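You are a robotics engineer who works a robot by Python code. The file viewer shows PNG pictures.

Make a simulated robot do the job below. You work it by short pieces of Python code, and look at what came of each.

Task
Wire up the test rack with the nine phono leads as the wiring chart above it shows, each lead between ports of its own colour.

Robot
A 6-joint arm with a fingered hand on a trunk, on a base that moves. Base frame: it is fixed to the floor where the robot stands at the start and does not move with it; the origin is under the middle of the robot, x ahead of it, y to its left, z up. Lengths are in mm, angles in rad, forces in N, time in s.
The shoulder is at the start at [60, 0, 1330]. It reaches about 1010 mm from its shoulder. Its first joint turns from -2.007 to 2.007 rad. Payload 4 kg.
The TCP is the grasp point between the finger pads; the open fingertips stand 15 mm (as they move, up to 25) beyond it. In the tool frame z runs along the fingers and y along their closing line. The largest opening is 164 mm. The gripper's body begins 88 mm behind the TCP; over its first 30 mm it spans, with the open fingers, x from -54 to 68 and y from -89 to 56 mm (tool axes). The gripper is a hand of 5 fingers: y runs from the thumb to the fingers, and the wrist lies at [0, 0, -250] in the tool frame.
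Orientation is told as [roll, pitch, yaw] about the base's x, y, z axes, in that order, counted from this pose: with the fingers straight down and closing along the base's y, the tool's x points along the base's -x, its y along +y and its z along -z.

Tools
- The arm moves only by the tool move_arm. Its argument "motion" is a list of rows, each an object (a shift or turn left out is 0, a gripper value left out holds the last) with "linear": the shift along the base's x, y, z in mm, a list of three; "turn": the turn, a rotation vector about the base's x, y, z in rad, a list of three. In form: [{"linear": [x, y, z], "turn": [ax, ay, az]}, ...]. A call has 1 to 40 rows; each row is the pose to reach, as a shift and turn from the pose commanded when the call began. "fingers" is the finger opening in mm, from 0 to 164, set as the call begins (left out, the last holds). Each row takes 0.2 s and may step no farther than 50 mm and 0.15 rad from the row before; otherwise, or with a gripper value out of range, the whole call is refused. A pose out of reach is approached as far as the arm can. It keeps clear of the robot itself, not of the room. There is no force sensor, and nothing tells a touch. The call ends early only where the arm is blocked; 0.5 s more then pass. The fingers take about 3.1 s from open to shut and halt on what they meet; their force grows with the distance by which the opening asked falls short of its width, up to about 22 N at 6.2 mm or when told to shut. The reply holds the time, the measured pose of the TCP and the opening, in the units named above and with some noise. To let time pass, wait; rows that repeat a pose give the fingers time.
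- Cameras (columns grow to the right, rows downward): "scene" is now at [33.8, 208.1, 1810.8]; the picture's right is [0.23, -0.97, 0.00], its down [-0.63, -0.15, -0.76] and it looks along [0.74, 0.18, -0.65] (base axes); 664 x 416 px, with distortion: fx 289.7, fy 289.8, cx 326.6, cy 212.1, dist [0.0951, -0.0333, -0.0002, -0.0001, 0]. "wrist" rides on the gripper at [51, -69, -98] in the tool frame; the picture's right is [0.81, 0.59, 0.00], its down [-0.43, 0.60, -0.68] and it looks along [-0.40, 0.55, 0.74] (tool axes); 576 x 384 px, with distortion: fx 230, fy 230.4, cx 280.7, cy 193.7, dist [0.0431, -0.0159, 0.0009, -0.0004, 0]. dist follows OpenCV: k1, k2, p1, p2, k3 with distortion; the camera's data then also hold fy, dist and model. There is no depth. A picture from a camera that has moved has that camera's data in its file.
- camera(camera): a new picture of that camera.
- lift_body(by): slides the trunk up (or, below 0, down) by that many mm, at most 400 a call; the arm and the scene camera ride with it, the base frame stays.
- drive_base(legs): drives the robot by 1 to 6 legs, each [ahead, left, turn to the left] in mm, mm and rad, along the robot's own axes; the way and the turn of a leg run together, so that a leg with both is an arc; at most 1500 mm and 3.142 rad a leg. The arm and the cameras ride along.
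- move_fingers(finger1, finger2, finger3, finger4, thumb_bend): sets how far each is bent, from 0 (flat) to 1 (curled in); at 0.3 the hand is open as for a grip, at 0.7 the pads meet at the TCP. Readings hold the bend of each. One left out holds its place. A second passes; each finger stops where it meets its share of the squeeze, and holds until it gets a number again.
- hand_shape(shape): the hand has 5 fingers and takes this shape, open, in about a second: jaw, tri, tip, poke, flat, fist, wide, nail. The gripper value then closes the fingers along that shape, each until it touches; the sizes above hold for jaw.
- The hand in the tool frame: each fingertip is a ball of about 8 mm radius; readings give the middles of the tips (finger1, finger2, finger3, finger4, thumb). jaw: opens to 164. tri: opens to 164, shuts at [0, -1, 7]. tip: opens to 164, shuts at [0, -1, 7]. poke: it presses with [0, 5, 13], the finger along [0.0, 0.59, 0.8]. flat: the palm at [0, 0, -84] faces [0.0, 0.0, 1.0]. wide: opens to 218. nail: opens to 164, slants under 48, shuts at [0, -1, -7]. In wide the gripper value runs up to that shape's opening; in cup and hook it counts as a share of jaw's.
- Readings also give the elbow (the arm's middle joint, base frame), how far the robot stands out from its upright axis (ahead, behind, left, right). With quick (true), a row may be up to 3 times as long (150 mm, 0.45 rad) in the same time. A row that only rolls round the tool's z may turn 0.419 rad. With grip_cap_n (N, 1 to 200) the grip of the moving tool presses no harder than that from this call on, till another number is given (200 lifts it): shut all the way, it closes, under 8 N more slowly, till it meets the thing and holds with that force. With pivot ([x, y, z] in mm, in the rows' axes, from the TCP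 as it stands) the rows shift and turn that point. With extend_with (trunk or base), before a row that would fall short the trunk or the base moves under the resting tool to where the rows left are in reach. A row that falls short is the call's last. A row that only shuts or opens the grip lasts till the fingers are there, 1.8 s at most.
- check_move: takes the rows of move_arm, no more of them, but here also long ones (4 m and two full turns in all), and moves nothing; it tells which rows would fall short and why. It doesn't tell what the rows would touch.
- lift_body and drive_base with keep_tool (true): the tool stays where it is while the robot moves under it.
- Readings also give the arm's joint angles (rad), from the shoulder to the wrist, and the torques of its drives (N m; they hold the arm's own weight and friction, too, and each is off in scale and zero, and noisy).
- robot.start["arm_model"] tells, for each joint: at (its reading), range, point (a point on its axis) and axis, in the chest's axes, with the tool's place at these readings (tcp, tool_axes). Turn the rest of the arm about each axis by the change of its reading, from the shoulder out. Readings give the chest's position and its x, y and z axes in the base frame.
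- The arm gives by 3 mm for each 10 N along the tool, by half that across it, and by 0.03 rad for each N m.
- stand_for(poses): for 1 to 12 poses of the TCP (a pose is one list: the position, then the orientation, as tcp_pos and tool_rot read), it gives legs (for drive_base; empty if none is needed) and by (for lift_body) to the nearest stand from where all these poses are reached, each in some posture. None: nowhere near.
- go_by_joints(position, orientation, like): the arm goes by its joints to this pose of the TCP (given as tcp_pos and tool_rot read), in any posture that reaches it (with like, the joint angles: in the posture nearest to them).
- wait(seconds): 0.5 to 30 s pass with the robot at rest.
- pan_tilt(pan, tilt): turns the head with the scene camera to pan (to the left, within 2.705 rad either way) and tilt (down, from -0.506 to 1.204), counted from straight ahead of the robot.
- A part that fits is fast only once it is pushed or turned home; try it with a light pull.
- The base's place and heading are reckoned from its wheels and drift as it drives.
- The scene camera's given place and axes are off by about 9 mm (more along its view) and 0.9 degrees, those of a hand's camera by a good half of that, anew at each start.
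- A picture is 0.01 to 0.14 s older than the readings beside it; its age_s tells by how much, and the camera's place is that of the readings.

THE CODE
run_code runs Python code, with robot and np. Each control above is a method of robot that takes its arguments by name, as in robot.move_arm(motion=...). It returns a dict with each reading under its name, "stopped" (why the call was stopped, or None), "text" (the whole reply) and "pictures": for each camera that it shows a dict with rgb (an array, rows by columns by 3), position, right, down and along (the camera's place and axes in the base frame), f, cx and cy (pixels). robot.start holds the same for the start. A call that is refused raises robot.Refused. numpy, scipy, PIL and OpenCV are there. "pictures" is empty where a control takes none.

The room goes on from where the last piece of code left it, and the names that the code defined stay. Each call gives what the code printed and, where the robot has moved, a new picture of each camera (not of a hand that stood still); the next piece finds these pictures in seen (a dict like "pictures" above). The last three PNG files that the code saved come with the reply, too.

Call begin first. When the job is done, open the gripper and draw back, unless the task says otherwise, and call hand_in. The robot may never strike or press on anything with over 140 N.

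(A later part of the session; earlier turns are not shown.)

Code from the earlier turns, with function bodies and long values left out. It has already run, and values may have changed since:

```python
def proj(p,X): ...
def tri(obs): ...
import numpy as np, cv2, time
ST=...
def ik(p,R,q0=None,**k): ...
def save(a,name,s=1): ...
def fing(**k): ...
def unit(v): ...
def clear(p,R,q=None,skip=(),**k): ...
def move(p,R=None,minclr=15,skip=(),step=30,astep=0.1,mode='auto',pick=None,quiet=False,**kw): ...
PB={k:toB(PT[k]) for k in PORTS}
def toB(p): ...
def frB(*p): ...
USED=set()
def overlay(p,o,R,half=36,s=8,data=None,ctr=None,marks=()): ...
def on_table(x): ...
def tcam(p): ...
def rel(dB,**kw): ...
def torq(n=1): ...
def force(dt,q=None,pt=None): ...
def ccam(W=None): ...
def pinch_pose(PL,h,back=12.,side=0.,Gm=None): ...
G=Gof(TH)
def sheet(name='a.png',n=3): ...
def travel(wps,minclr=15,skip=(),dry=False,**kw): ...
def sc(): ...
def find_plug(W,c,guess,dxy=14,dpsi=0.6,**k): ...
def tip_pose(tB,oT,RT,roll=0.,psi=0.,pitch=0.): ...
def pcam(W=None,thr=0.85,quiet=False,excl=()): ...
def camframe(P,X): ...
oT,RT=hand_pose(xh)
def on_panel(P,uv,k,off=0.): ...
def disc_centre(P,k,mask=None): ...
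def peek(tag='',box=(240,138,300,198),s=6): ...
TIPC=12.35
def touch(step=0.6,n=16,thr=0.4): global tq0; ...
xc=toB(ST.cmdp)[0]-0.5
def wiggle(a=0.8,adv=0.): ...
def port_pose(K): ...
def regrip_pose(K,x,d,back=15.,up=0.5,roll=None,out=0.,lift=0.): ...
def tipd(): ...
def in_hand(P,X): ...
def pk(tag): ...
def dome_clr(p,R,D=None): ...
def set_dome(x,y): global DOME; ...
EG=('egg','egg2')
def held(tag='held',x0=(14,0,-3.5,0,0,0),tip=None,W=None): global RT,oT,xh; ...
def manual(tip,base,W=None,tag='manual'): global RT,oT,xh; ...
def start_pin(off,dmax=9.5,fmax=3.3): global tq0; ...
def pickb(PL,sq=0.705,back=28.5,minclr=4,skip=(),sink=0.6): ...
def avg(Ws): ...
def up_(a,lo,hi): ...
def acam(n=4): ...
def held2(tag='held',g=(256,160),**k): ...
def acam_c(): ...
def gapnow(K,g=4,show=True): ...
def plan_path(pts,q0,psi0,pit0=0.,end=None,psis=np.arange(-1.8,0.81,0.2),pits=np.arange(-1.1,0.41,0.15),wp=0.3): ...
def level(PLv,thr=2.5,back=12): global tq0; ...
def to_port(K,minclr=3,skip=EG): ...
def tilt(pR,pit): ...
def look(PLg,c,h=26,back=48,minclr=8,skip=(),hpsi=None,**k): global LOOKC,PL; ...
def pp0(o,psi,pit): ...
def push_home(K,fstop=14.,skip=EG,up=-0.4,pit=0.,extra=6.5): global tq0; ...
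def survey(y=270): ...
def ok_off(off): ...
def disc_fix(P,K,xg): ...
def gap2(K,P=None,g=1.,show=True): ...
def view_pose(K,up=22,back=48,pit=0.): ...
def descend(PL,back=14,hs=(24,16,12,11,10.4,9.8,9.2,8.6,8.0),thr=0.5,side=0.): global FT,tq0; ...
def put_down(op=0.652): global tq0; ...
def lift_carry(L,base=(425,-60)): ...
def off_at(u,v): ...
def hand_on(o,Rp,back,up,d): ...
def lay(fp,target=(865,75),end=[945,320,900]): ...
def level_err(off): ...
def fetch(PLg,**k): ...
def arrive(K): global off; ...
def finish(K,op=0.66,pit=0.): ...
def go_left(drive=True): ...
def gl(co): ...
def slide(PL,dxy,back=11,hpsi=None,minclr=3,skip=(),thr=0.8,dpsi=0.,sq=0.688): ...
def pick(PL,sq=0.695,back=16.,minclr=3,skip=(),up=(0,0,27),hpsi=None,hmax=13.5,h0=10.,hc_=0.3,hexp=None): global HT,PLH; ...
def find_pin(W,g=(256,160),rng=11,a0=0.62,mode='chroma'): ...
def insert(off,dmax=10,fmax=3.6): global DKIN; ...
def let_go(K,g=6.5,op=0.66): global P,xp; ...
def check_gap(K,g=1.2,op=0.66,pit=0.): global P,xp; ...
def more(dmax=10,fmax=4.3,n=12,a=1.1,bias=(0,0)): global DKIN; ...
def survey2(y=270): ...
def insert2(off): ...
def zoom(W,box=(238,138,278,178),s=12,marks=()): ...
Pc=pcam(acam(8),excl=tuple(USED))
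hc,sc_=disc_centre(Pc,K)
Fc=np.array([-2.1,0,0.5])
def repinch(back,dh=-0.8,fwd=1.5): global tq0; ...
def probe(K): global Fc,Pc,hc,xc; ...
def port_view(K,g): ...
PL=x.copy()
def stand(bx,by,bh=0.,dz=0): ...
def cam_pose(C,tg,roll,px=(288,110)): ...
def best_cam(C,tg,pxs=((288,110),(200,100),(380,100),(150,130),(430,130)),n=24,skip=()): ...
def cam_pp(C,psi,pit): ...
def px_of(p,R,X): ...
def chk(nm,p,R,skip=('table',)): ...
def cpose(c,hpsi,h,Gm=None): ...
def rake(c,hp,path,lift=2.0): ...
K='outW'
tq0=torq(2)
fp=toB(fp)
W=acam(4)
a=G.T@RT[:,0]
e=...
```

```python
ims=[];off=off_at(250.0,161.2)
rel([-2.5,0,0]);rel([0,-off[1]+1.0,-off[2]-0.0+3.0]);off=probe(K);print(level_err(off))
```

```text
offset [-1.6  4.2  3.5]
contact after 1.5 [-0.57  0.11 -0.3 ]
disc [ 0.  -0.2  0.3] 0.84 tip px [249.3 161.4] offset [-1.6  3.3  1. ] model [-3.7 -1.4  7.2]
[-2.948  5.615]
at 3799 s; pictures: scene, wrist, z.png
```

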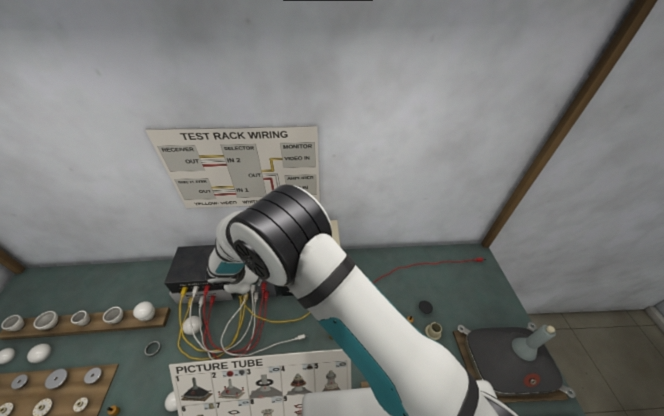

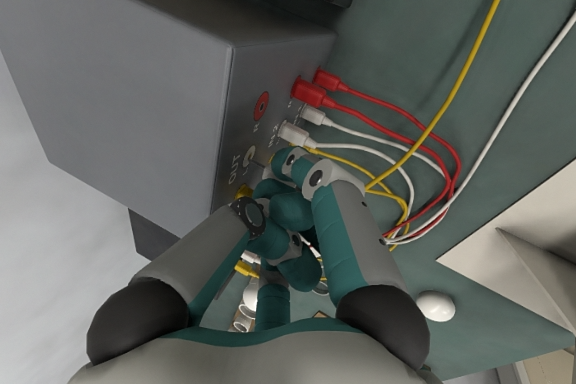

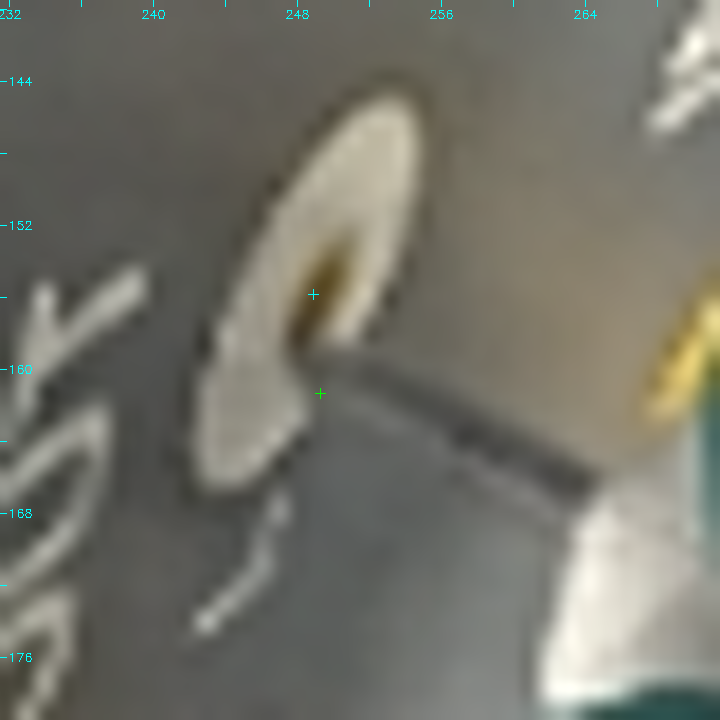

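```python
def probe2(K,thr=1.0):
    global Pc,hc,Fc,xc
    s,Fc=touch(0.5,14,thr);Fc=force(torq(2)-tq0);Pc=pcam(acam(8),quiet=True,excl=tuple(USED));hc,sc_=disc_centre(Pc,K);xc=toB(ST.cmdp)[0]+Fc[0]*0.5
    Tc=tcam(Pc);uv,ub=proj(Tc,[oT+TIPC*RT[:,0],oT]);uv=uv+unit(ub-uv)*(0.2+0.9*max(0,-Fc[0]-.3))
    off=on_panel(Pc,uv,K,1.65)-hc
    print('F',Fc.round(2),'disc',(hc-PB[K]).round(1),round(sc_,2),'tip px',uv.round(1),'offset',off.round(1),'model',(toB(camframe(Pc,oT+TIPC*RT[:,0]))-hc).round(1))
    u0,v0=int(uv[0])//4*4-16,int(uv[1])//4*4-20
    save(zoom(Pc,(u0,v0,u0+40,v0+40),18,marks=[(proj(Pc,frB(hc))[0],(0,255,255)),(uv,(0,255,0))]),'z.png');return off
rel([-1.5,0,1.0]);off=probe2(K,1.0);print(level_err(off))
```

```text
contact after 2.5 [-1.35 -0.01  0.43]
F [-1.31  0.05  0.33] disc [ 0.  -0.7  1. ] 0.78 tip px [249.9 161.7] offset [-1.6 -0.   4.4] model [-1.9 -2.   7.1]
[-1.351  2.232]
at 3807 s; pictures: scene, wrist, z.png
```

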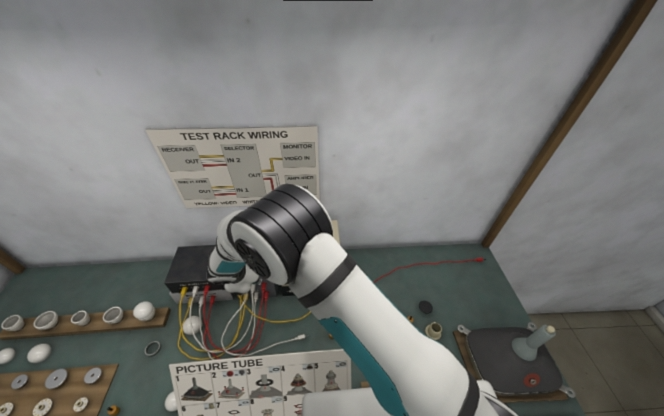

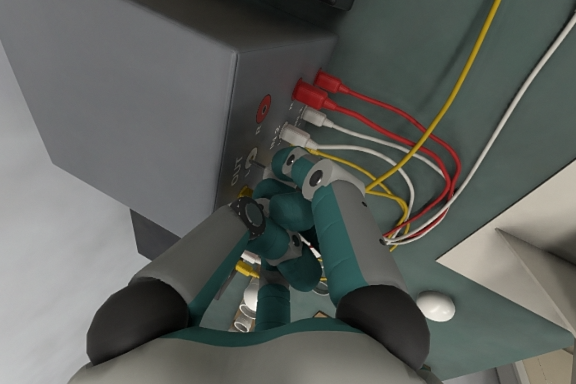

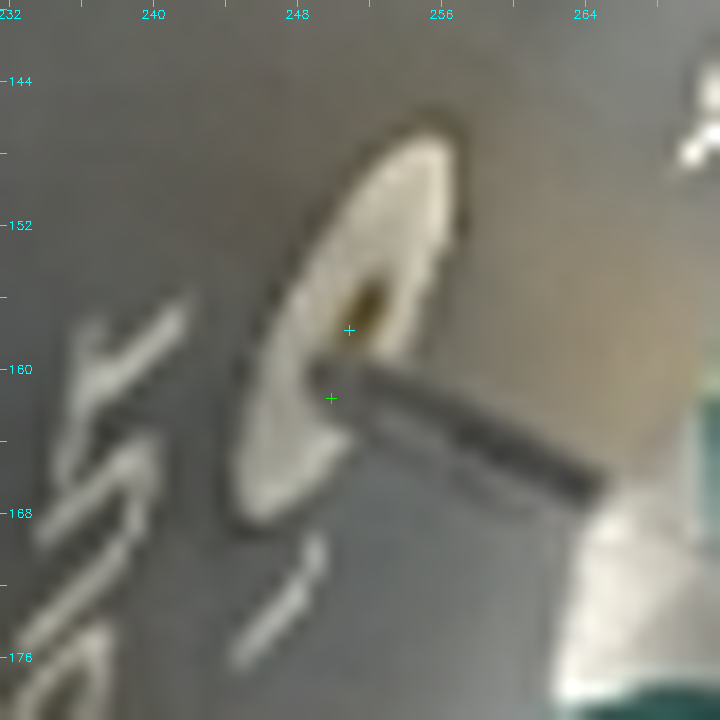

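```python
ims=[];o_=off_at(250.4,161.5);off=np.array([-1.6,0.6,3.9]);insert2(off)
```

```text
offset [-1.6  0.3  3.6]
2.3 F [-1.6  0.1  0.8] [11.9 -5.   7.5 -5.5 11.3  9.5]
4.3 F [-1.8  0.1  0.4] [12.1 -2.7  7.7 -5.5 11.3  9.5]
6.8 F [-3.5  0.1  1.1] [13.5 -3.   7.7 -5.5 13.   8.7]
8.3 F [-1.9 -0.2  0.5] [12.6 -2.5  7.6 -5.1 12.4  9.4]
-0.1:[-0.3  0.   0.2] 1.1:[0.1 0.  0.1] 2.3:[-1.6  0.1  0.8] 3.3:[-2.1  0.   0.8] 3.8:[-2.2  0.2  0.8] 4.3:[-1.8  0.1  0.4] 5.3:[-1.5  0.   0.2] 6.3:[-3.3 -0.   0.9] 6.8:[-3.5  0.1  1.1] 7.3:[-2.5 -0.   0.9] 7.8:[-3.4  0.1  1.1] 8.3:[-1.9 -0.2  0.5] 9.3:[-4.   0.3  1.5] 9.3:[-3.6  0.7  0.9]
9.3 F [-3.8  0.8  0.9] [11.2 -3.2  7.9 -5.6 13.4 10.5]
d kin [ 0.2  2.5 -1.9]
9.8:[-3.4  0.7  0.6] 10.3:[-2.2  0.3  0.3]
10.3 F [-2.2  0.4  0.3] [11.7 -2.7  7.8 -5.6 13.4 10.5]
d kin [ 0.2  2.2 -1.5]
at 3849 s; pictures: scene, wrist, a.png
```

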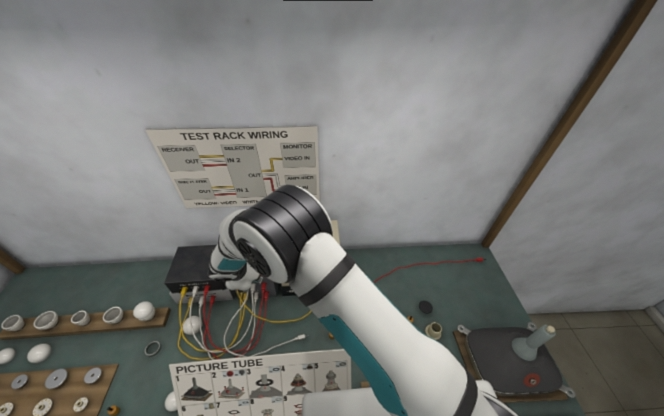

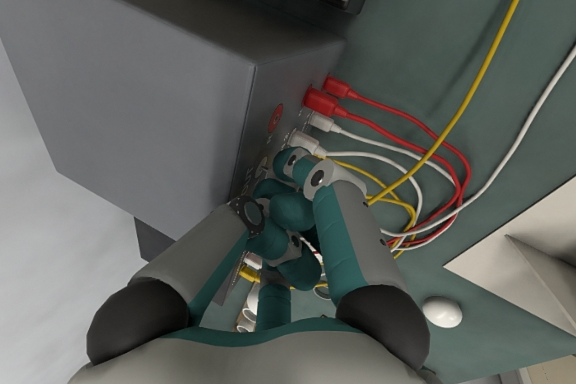

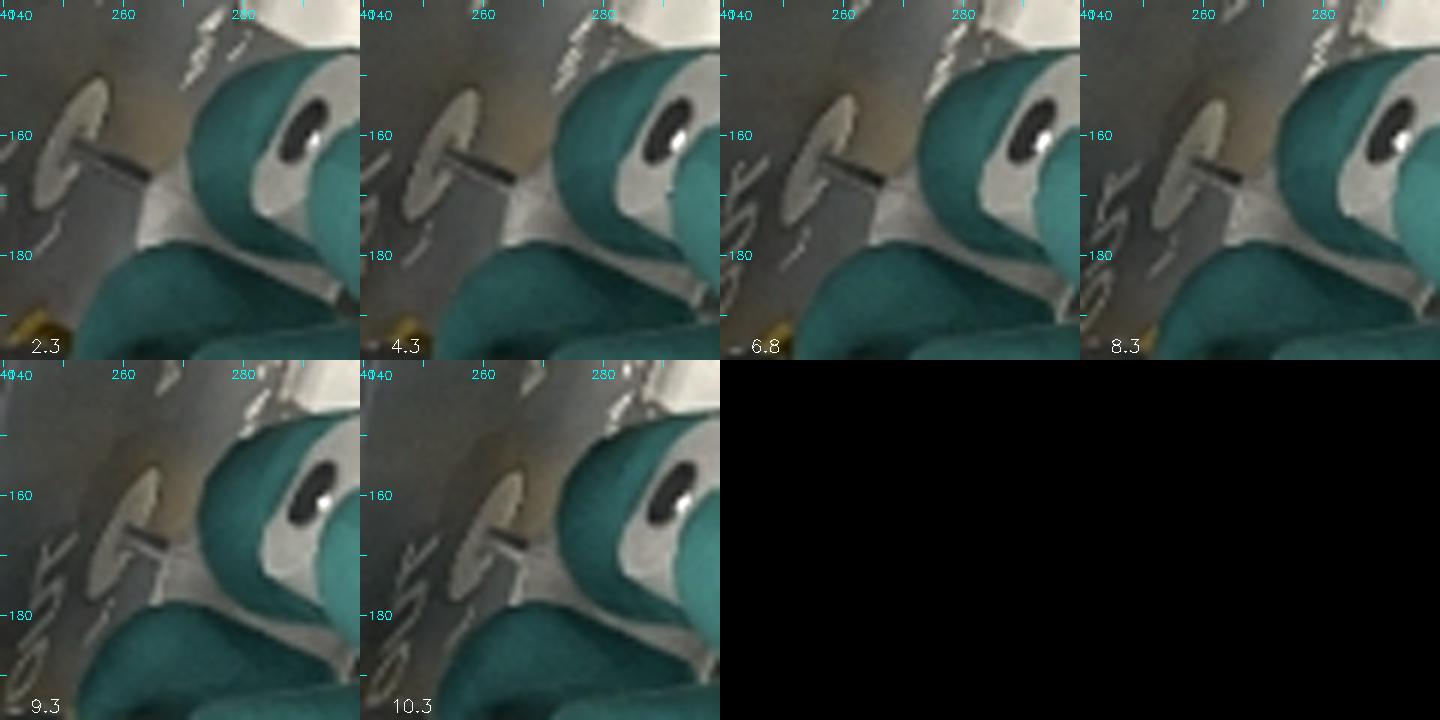

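```python
ims=[];finish(K)
```

```text
open F [ 0.1 -0.1 -0.2] [16.1 -5.9  7.2 -9.3 14.3  7. ]
pnp ['outR'] [-1.   1.7 -0.   0.1  0.   0.1] res 0.01
gap outW [ 6.11  0.    0.    0.19 -0.06 -0.11] inl 63 / 69 rim [-0.7  0.5  8.3] 61 ports 1 along ray 1.1 d [-0.4  3.  -1.3]
shut F [-3.9 -0.3  1.5] [ 7.3 -3.2  7.1 -7.1  7.7  8.3]
1.5:[-5.2  0.1  1.1] 3.0:[-8.  -0.3  2.2] 4.0:[-7.5 -0.2  1.5] 5.0:[-10.3  -0.6   3.1] 6.0:[-10.6  -0.8   4.2] 7.0:[-9.5 -0.4  2.8] 8.0:[-9.1  0.4  1.8] 9.0:[-10.2  -0.4   3.4] 10.0:[-11.6   0.4   3.6] 11.0:[-12.9   0.4   3.9] 11.4:[-14.    0.4   4.7] 11.8:[-15.5   0.2   5.4] tipd 18.8 lat [0. 0.]
end F [-15.5   0.2   5.4] [ 9.5 -3.4  7.3 -5.5  7.9  6.6]
pnp ['outR'] [-1.1  0.3 -0.7  0.1  0.1 -0.1] res 0.01
gap outW [ 0.91 -0.   -0.    0.21  0.06  0.02] inl 53 / 54 rim [-0.7  0.6  8.1] 45 ports 1 along ray 1.3 d [-0.4  1.7 -2.3]
['disR', 'disW', 'disY', 'in1R', 'in1W', 'in1Y', 'in2R', 'in2W', 'in2Y', 'outW', 'outY', 'recR', 'recW', 'recY', 'vidY']
at 3893 s; pictures: scene, wrist, a.png
```

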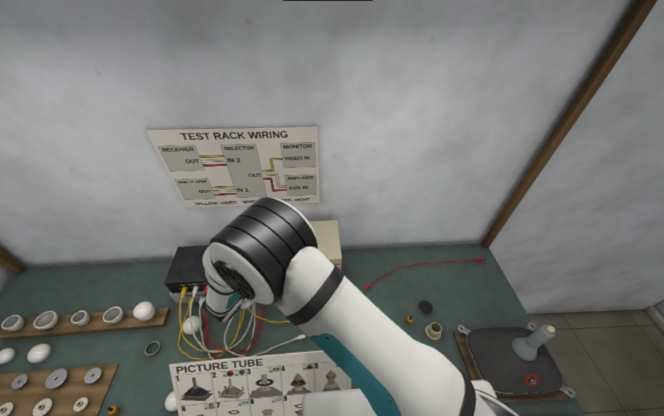

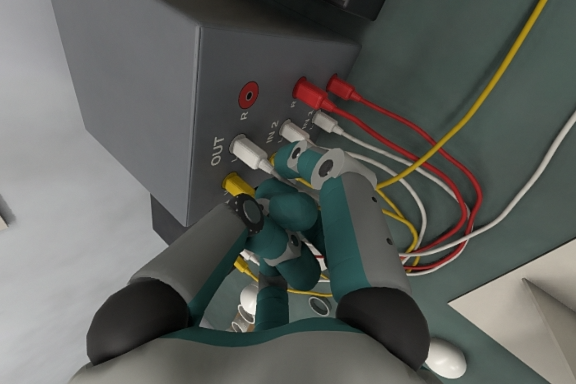

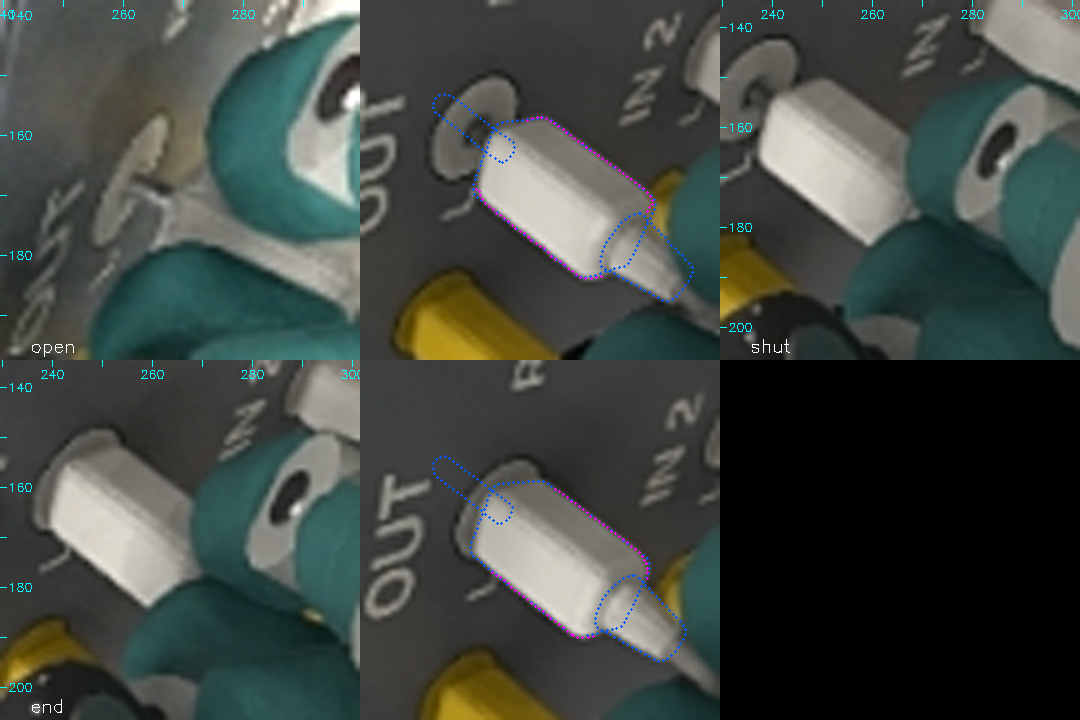

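```python
ims=[];rel([0,0,45]);rel([-25,0,80]);W1=survey2(200)
```

```text
at 3899 s; pictures: scene, wrist, b.png
```

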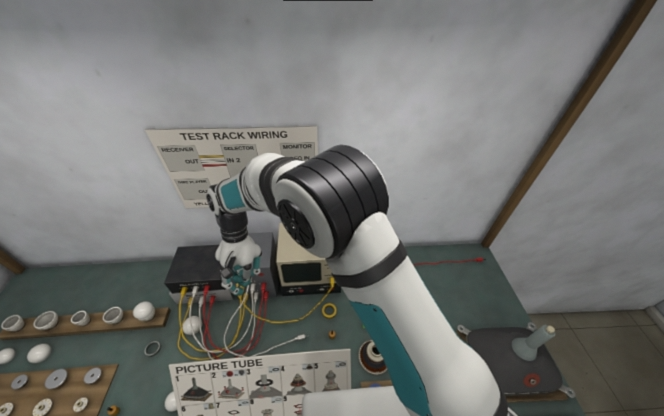

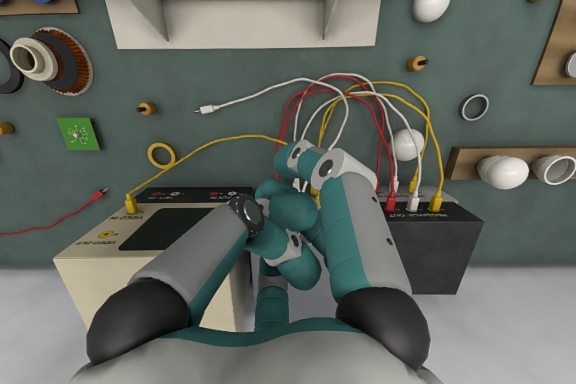

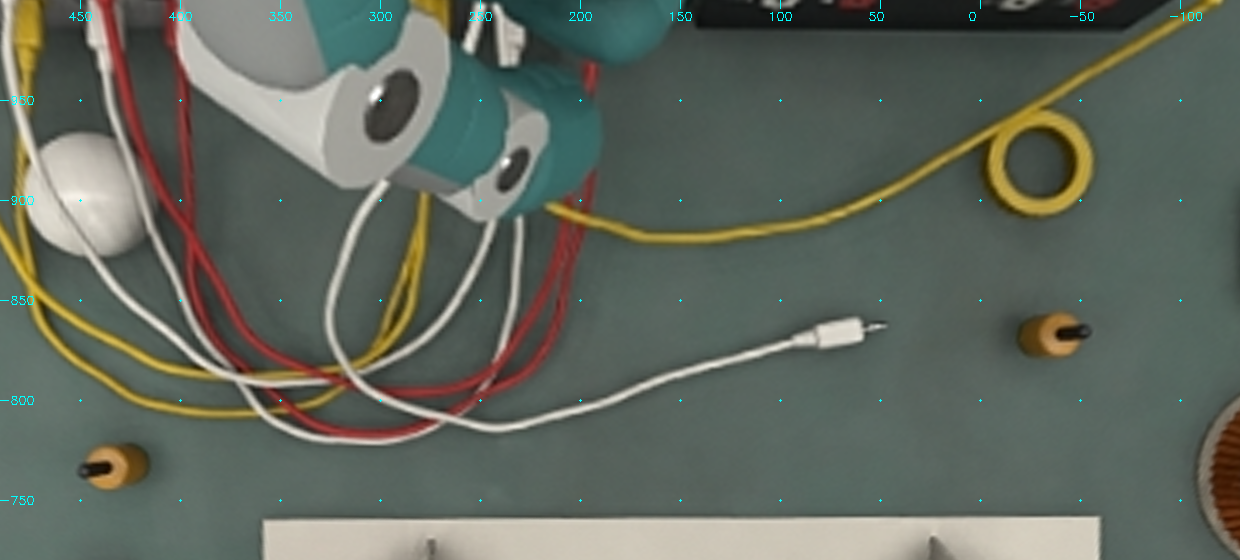

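```python
ims=[];COL='W';K='auxW';GM=None
fing(finger1=0.648,finger3=0.648)
move(*pinch_pose([845,59,-1.6],130,48),minclr=10)
W=ccam(acam(2));x,inf,data=find_plug(W,'W',[835,59,-1.42],usepin=False);print(x,inf)
look(x,'W',hpsi=-1.52)
pick(PL,back=15,hexp=11.0,minclr=8);W=acam(4);save(zoom(W,(240,144,280,184),18),'z.png');sheet(n=4)
```

```text
move [846.4 107.4 897.9] {'err': 0.0, 'step': 0.09, 'clr': (39.5, 'sign', 4), 'q': array([-0.852,  1.094,  1.528, -0.445,  1.106,  0.273])}
[835.751  57.642  -1.384] {'n': 48, 'inl': 37, 'med': 0.24, 'pin': 0, 'po': np.float64(0.0), 's': 0.61}
plug [845.18  44.94  -1.21] {'n': 22, 'inl': 18, 'med': 0.34, 'pin': 0, 'po': np.float64(0.0), 's': 0.29}
touch at 13.7 [-0.2  0.   0.8]
down F [-0.2  0.1  0.9] [ 18.8  -5.9   7.3 -12.   17.5   7.4]
Traceback (most recent call last):
  File "code322", line 6, in <module>
    pick(PL,back=15,hexp=11.0,minclr=8);W=acam(4);save(zoom(W,(240,144,280,184),18),'z.png');sheet(n=4)
    ~~~~^^^^^^^^^^^^^^^^^^^^^^^^^^^^^^^
  File "code216", line 15, in pick
    if hh>hmax: raise RuntimeError('touched early')
                ^^^^^^^^^^^^^^^^^^^^^^^^^^^^^^^^^^^
RuntimeError: touched early
at 3912 s; pictures: scene, wrist
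```

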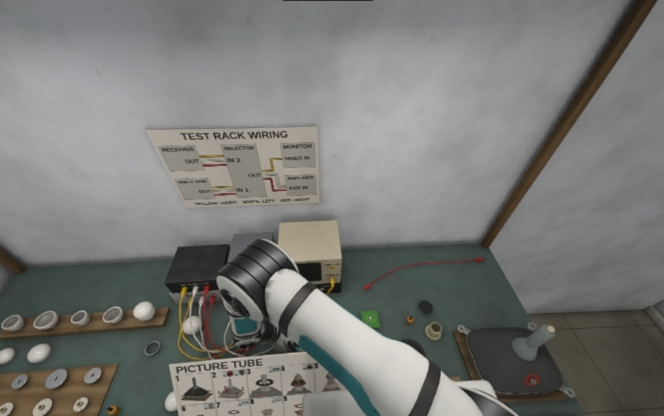

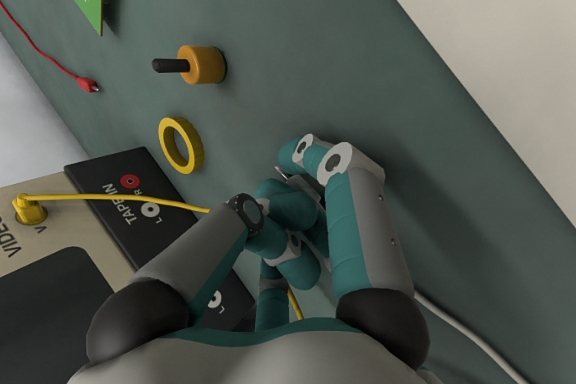

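```python
rel([0,0,20],step=6)
move(*pinch_pose([836,57,-1.5],34,52),minclr=10,skip=('table',),step=15)
W=ccam(acam(4));x,inf,data=find_plug(W,'W',[835.7,57.6,-1.38],usepin=False,dxy=6,dpsi=0.3);print(x,inf)
ims.append(overlay(W,*on_table(x),half=30,s=6,data=data));sheet(n=4)
```

```text
move [832.3 109.3 801.9] {'err': 0.0, 'step': 0.08, 'clr': (19.9, 'sign', 4), 'q': array([-0.894,  1.311,  1.417, -0.512,  1.001,  0.302])}
[836.935  58.634  -1.39 ] {'n': 64, 'inl': 60, 'med': 0.19, 'pin': 0, 'po': np.float64(0.0), 's': 0.31}
at 3914 s; pictures: scene, wrist, a.png
```

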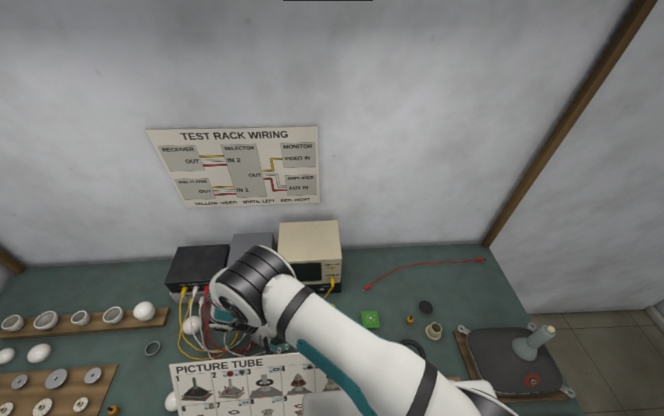

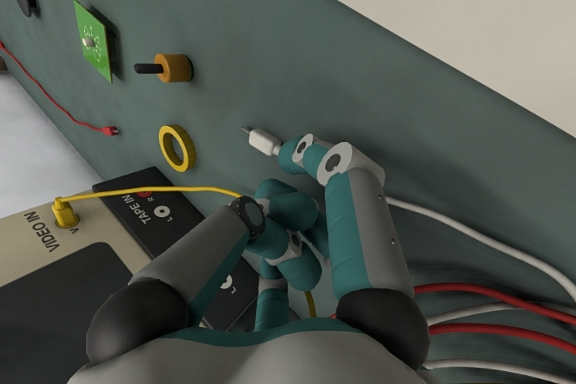

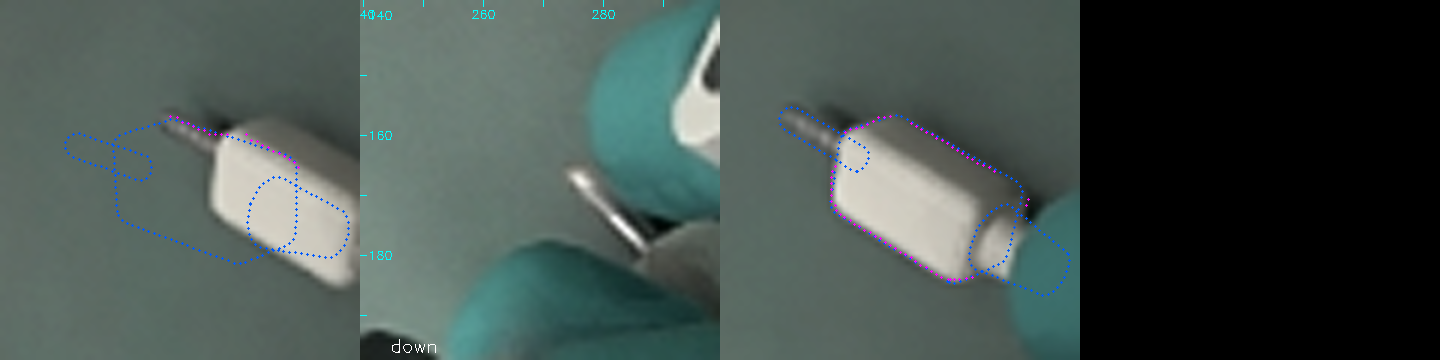

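```python
ims=[];PL=x.copy();LOOKC=toB(W['position'])
pick(PL,back=15.5,hexp=11.7,minclr=8,hmax=14);W=acam(4);save(zoom(W,(240,144,280,184),18),'z.png');sheet(n=4)
```

```text
touch at 10.3 [ 0.5 -0.1  2.9]
down F [ 0.4 -0.1  3.3] [ 18.7  -6.1   6.4 -12.3  17.1   7.1]
before shut [ 0.3 -0.2 -0.2]
shut F [0.2 0.8 2.1] [11.4 -4.2  8.  -7.9  9.   9.1]
up F [0.  0.1 0.1] [12.4 -3.   9.  -7.6 10.3  8.2]
tipd 24.0
at 3935 s; pictures: scene, wrist, z.png, a.png
```

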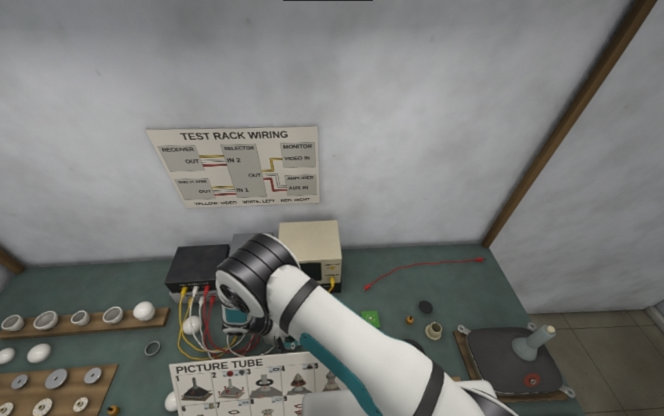

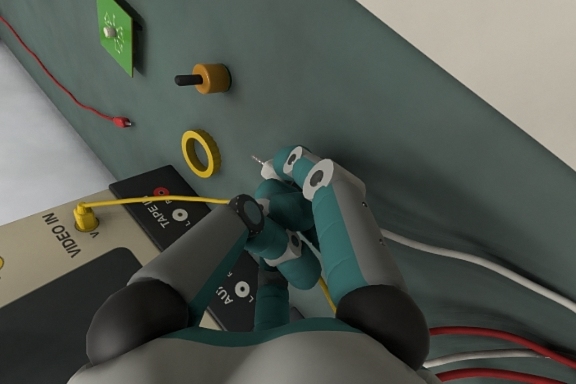

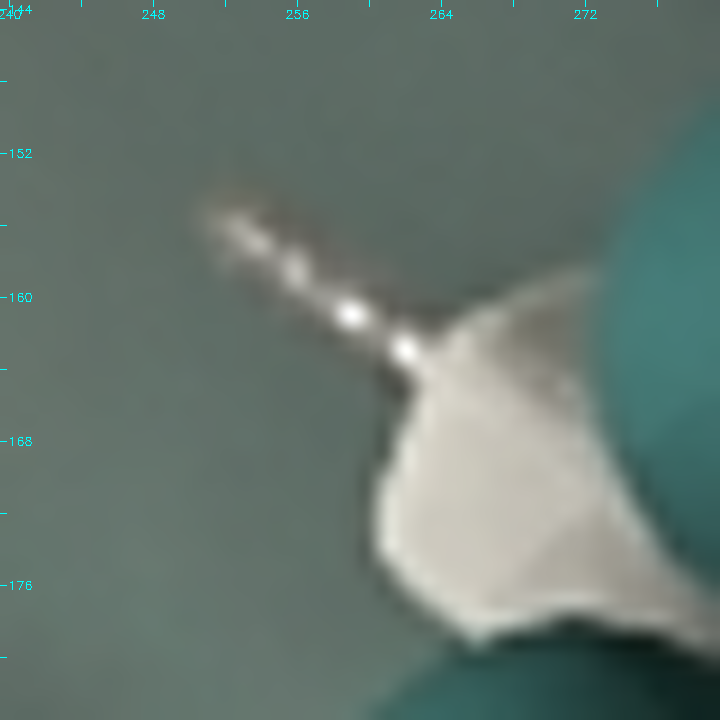

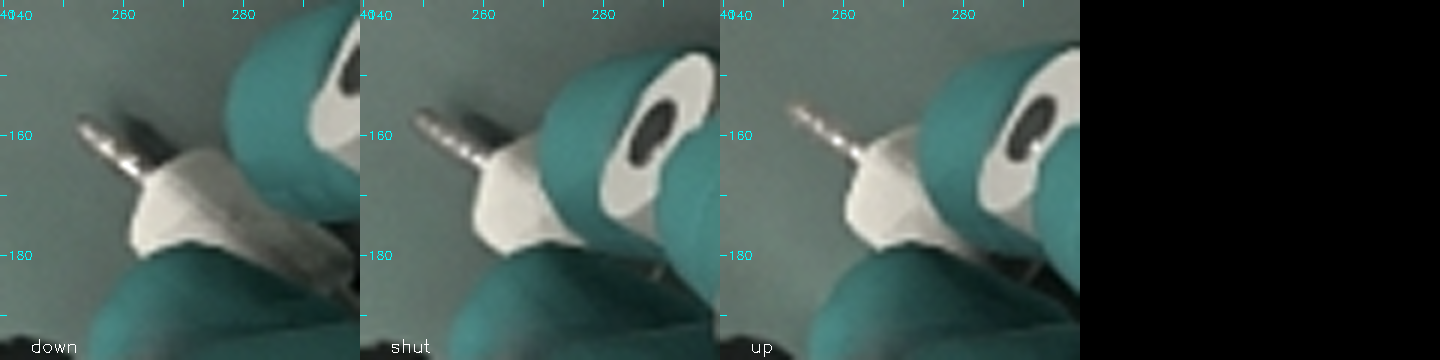

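```python
ims=[];manual((251.2,154.9),(263,163.4),W);print(G.T@RT[:,0])
L=[tip_pose([845,50,870],oT,RT,psi=-1.4),tip_pose([925,75,890],oT,RT,psi=-0.8),tip_pose([965,105,860],oT,RT,psi=-0.15),tip_pose([972,109,808],oT,RT)]
travel(L[:1],minclr=8,vmax=12,skip=('table',));peek('up')
travel(L[1:],minclr=4,vmax=12);print(tipd(),ST.q);peek('there');sheet()
```

```text
manual [15.82 -0.17 -4.43  0.04 -0.03 -0.16] [17.21 -0.32 -5.4   0.02  0.03 -0.09] {'n': 21, 'inl': 21, 'med': 0.17, 'pin': 0, 'po': np.float64(0.0)} tip px [252.5 155.8]
[1.    0.027 0.015]
12 rows {'err': 0.1, 'step': 0.03, 'clr': (18.3, 'sign', 4), 'q': array([-0.861,  1.058,  1.675, -0.58 ,  0.96 ,  0.259])}
up F [-0.2  0.1  0.7] [12.4 -3.   9.  -7.6 10.3  8.2]
28 rows {'err': 0.1, 'step': 0.11, 'clr': (23.5, 'sign', 3), 'q': array([-0.735,  1.119,  1.915, -2.257,  0.575,  0.493])}
24.03185386107364 [-0.74   1.114  1.916 -2.251  0.572  0.492]
there F [-0.8  0.9  1.9] [12.4 -3.   9.  -7.6 10.3  8.2]
at 3943 s; pictures: scene, wrist, a.png
```

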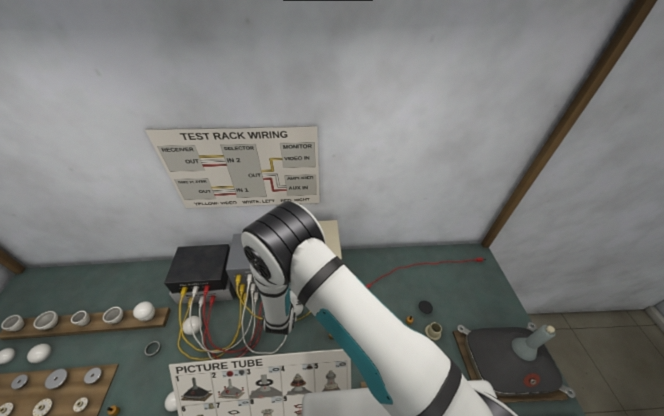

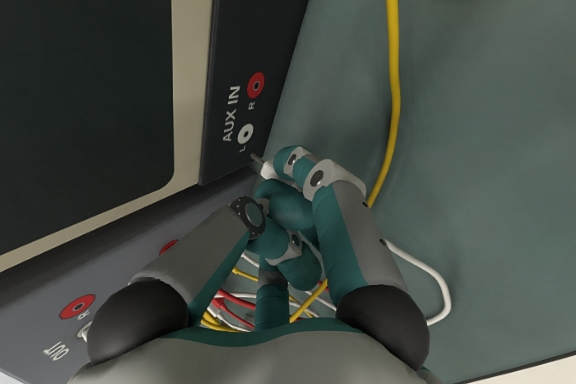

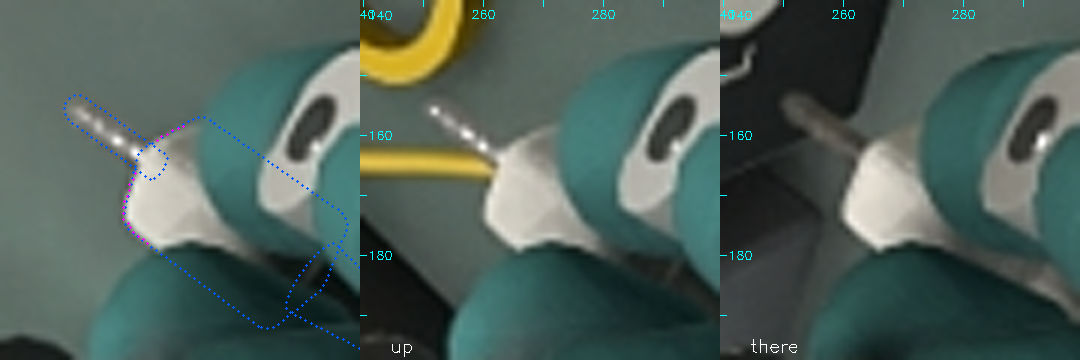

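```python
ims=[];to_port(K);off=probe2(K,0.8);print(level_err(off),Pc['d'])
```

```text
pnp ['outR', 'auxR', 'auxW'] [-0.4  2.5  0.1  0.   1.1  0.3] res 0.08
contact after 4.0 [-1.72  0.17  0.46]
F [-1.89  0.17  0.67] disc [ 0.  -0.1  0.1] 0.86 tip px [253.9 156.8] offset [-1.6  0.9  5. ] model [-1.8 -0.8  7.1]
[-2.285  2.263] [-0.01   1.125  0.266]
at 3955 s; pictures: scene, wrist, z.png
```

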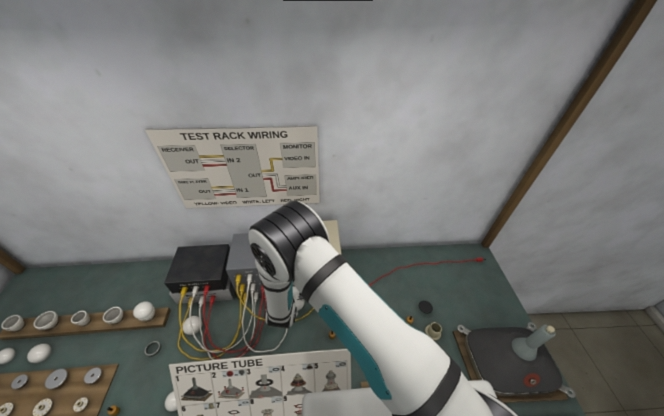

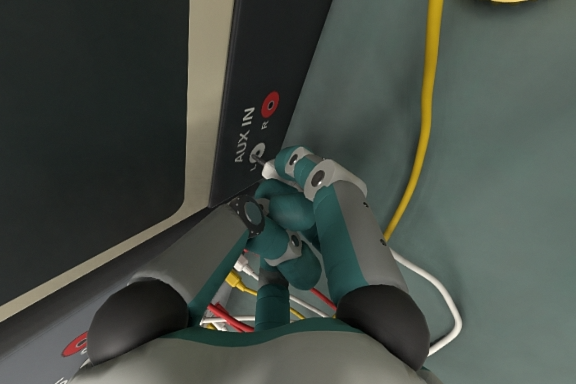

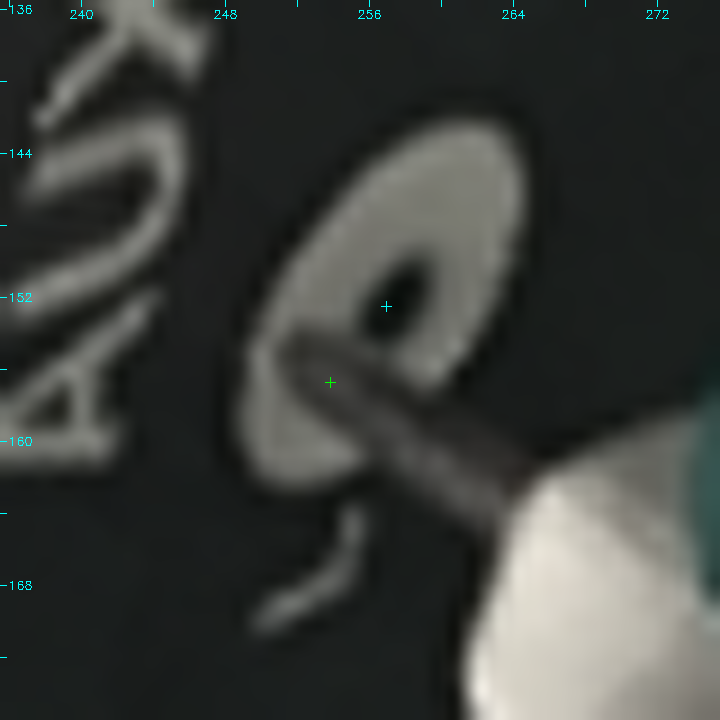

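```python
ims=[];off=off_at(253.1,156.0);insert2(off)
```

```text
offset [-1.6 -0.2  6.2]
2.5 F [-0.4  0.2  0.4] [13.1 -3.4  9.3 -5.9 10.4  7.6]
5.5 F [ 0.1  0.1 -1.4] [14.2 -2.9  8.6 -5.9 10.4  7.6]
8.0 F [-2.8  0.7  1.1] [14.7 -1.8  8.9 -5.9 10.4  7.6]
9.5 F [-1.9  0.1  0.7] [14.1 -3.3  8.9 -5.9 10.4  7.6]
0.1:[-0.5 -0.   0.5] 1.3:[-0.6 -0.   0.7] 2.5:[-0.4  0.2  0.4] 3.5:[-0.4  0.1  0.6] 4.5:[-0.7 -0.3  0.2] 5.5:[-1.1  0.7  1.1] 6.5:[-2.7  0.5  0.8] 7.0:[-0.3  0.4  0.1] 8.0:[-2.8  0.6  1.2] 8.5:[-2.2  0.3  0.8] 9.0:[-2.6  0.2  1.3] 9.5:[-1.9  0.1  0.7] 10.5:[-3.2  0.5  1.4]
10.5 F [-3.2  0.5  1.4] [14.3 -1.6  8.8 -5.9 10.4  7.6]
d kin [ 1.   1.4 -1.7]
at 3988 s; pictures: scene, wrist, a.png
```

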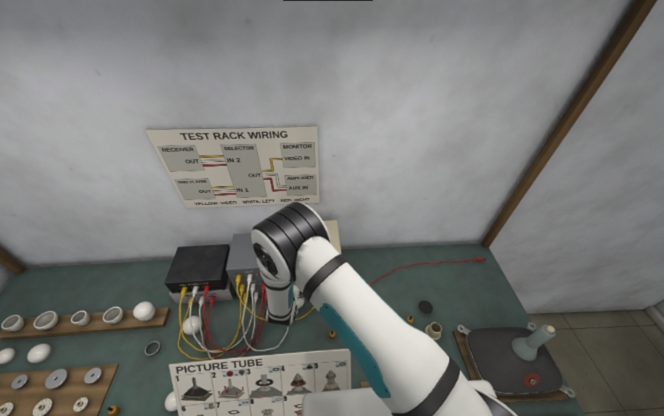

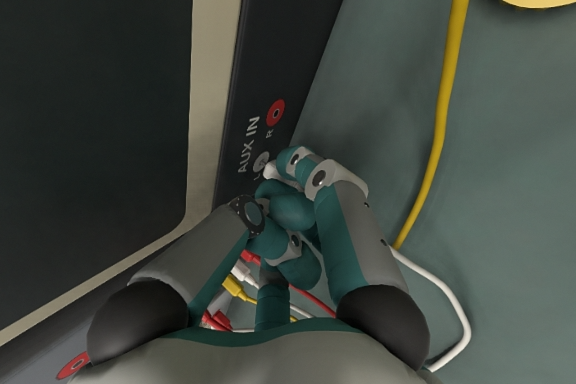

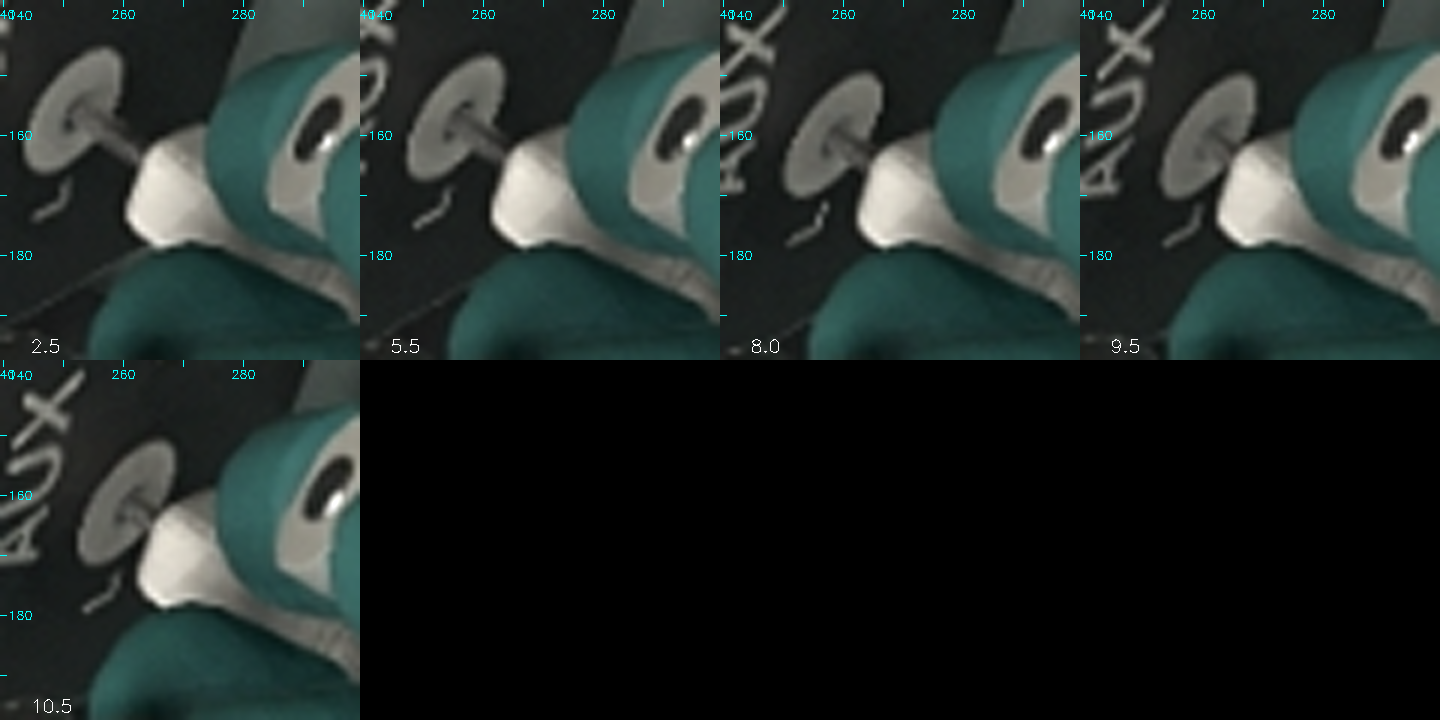

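```python
ims=[];finish(K)
```

```text
open F [-0.6 -0.2  0.6] [ 15.2  -5.3   6.7 -10.3  12.8   5.9]
pnp ['outR', 'auxR'] [ 0.9  1.  -0.2 -1.6 -1.   1.2] res 0.03
gap auxW [ 6.87 -0.    0.    0.15 -0.03 -0.04] inl 70 / 71 rim [-0.1  0.1  8.6] 64 ports 2 along ray 0.6 d [ 1.2  1.4 -0.7]
shut F [-2.5  0.4  1.2] [ 8.7 -3.3  7.8 -5.3  6.9  8.1]
1.5:[-3.2  0.6  2. ] 3.0:[-5.2  1.1  2. ] 4.5:[-7.2  1.1  1.6] 5.5:[-5.5  0.3 -0. ] 7.0:[-7.1  0.8  1.8] 8.0:[-9.2 -0.1  0.9] 9.0:[-5.9  0.1  0.2] 10.5:[-8.1  0.2  1.4] 11.5:[-9.6 -0.4  1.7] 12.5:[-8.7  1.   0.2] 13.5:[-10.8   2.2   0.7] tipd 17.2 lat [ 0.5 -1.2]
end F [-10.8   2.2   0.7] [ 9.2 -2.3  7.6 -4.6  8.   8. ]
pnp ['outR', 'auxR'] [-0.4 -0.6 -1.1  0.1  0.3 -0.3] res 0.01
gap auxW [ 0.99 -0.    0.    0.16  0.02 -0.02] inl 53 / 54 rim [-0.2  0.2  8.5] 46 ports 2 along ray 1.0 d [ 0.2  0.2 -1.9]
['auxW', 'disR', 'disW', 'disY', 'in1R', 'in1W', 'in1Y', 'in2R', 'in2W', 'in2Y', 'outW', 'outY', 'recR', 'recW', 'recY', 'vidY']
at 4029 s; pictures: scene, wrist, a.png
```

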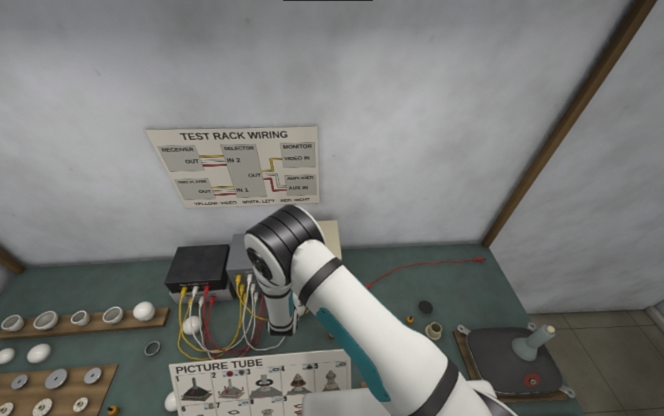

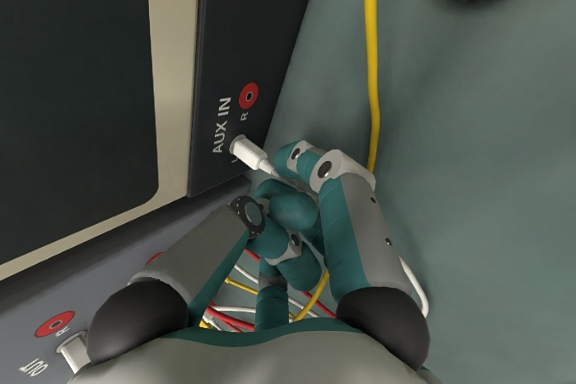

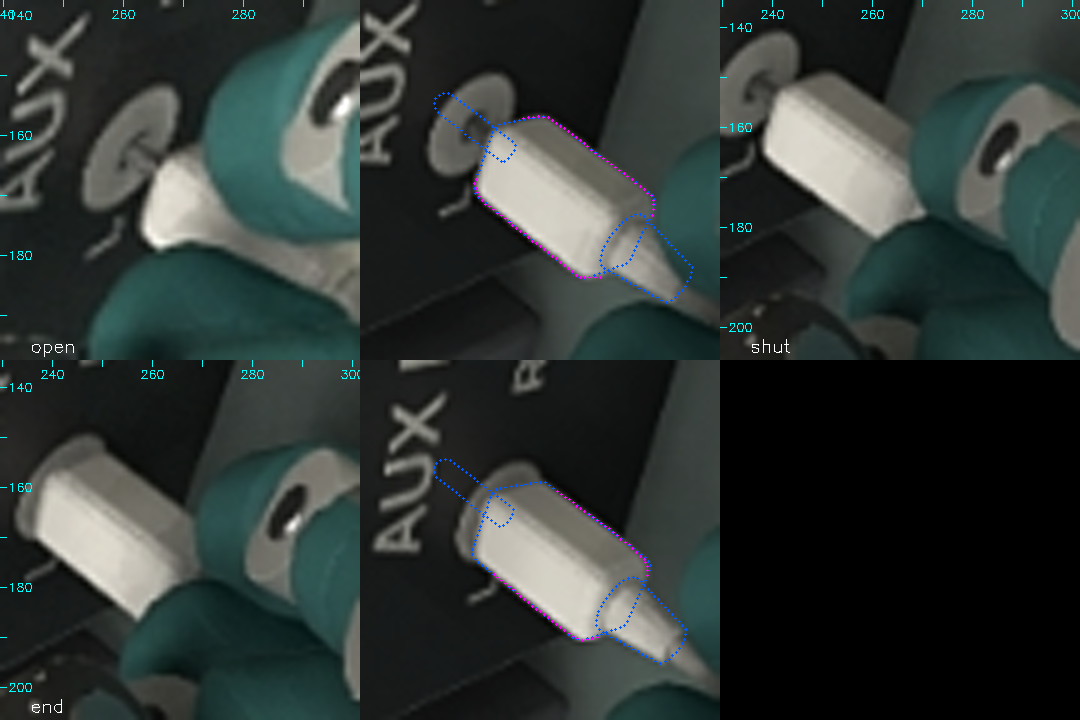

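```python
ims=[];push_home(K,extra=7.5);check_gap(K);sheet()
rel([0,0,45]);rel([-10,0,80]);W1=survey2(200)
```

```text
shut F [-4.1 -0.8  3.1] [ 9.1 -3.3  8.1 -6.   7.2  8. ]
1.5:[-4.7 -0.9  2.3] 3.0:[-5.6 -0.5  0.5] 4.5:[-8.1  0.7  3.1] 5.5:[-9.3 -0.3  0.9] 6.5:[-10.9   1.2   2.4] 7.5:[-11.7   1.7   3.9] 8.5:[-13.   -0.2   4. ] tipd 18.8 lat [ 0.5 -0.8]
end F [-13.   -0.2   4. ] [ 9.2 -2.7  7.2 -5.2  9.4  7.9]
pnp ['outR', 'auxR'] [ 0.3 -0.2  1.3  0.2 -0.2  0.1] res 0.0
gap auxW [ 0.46 -0.    0.   -0.38  0.11  0.05] inl 50 / 52 rim [-0.1  0.3  8.5] 45 ports 2 along ray 1.5 d [1.1 0.8 0. ]
at 4063 s; pictures: scene, wrist, a.png, b.png
```

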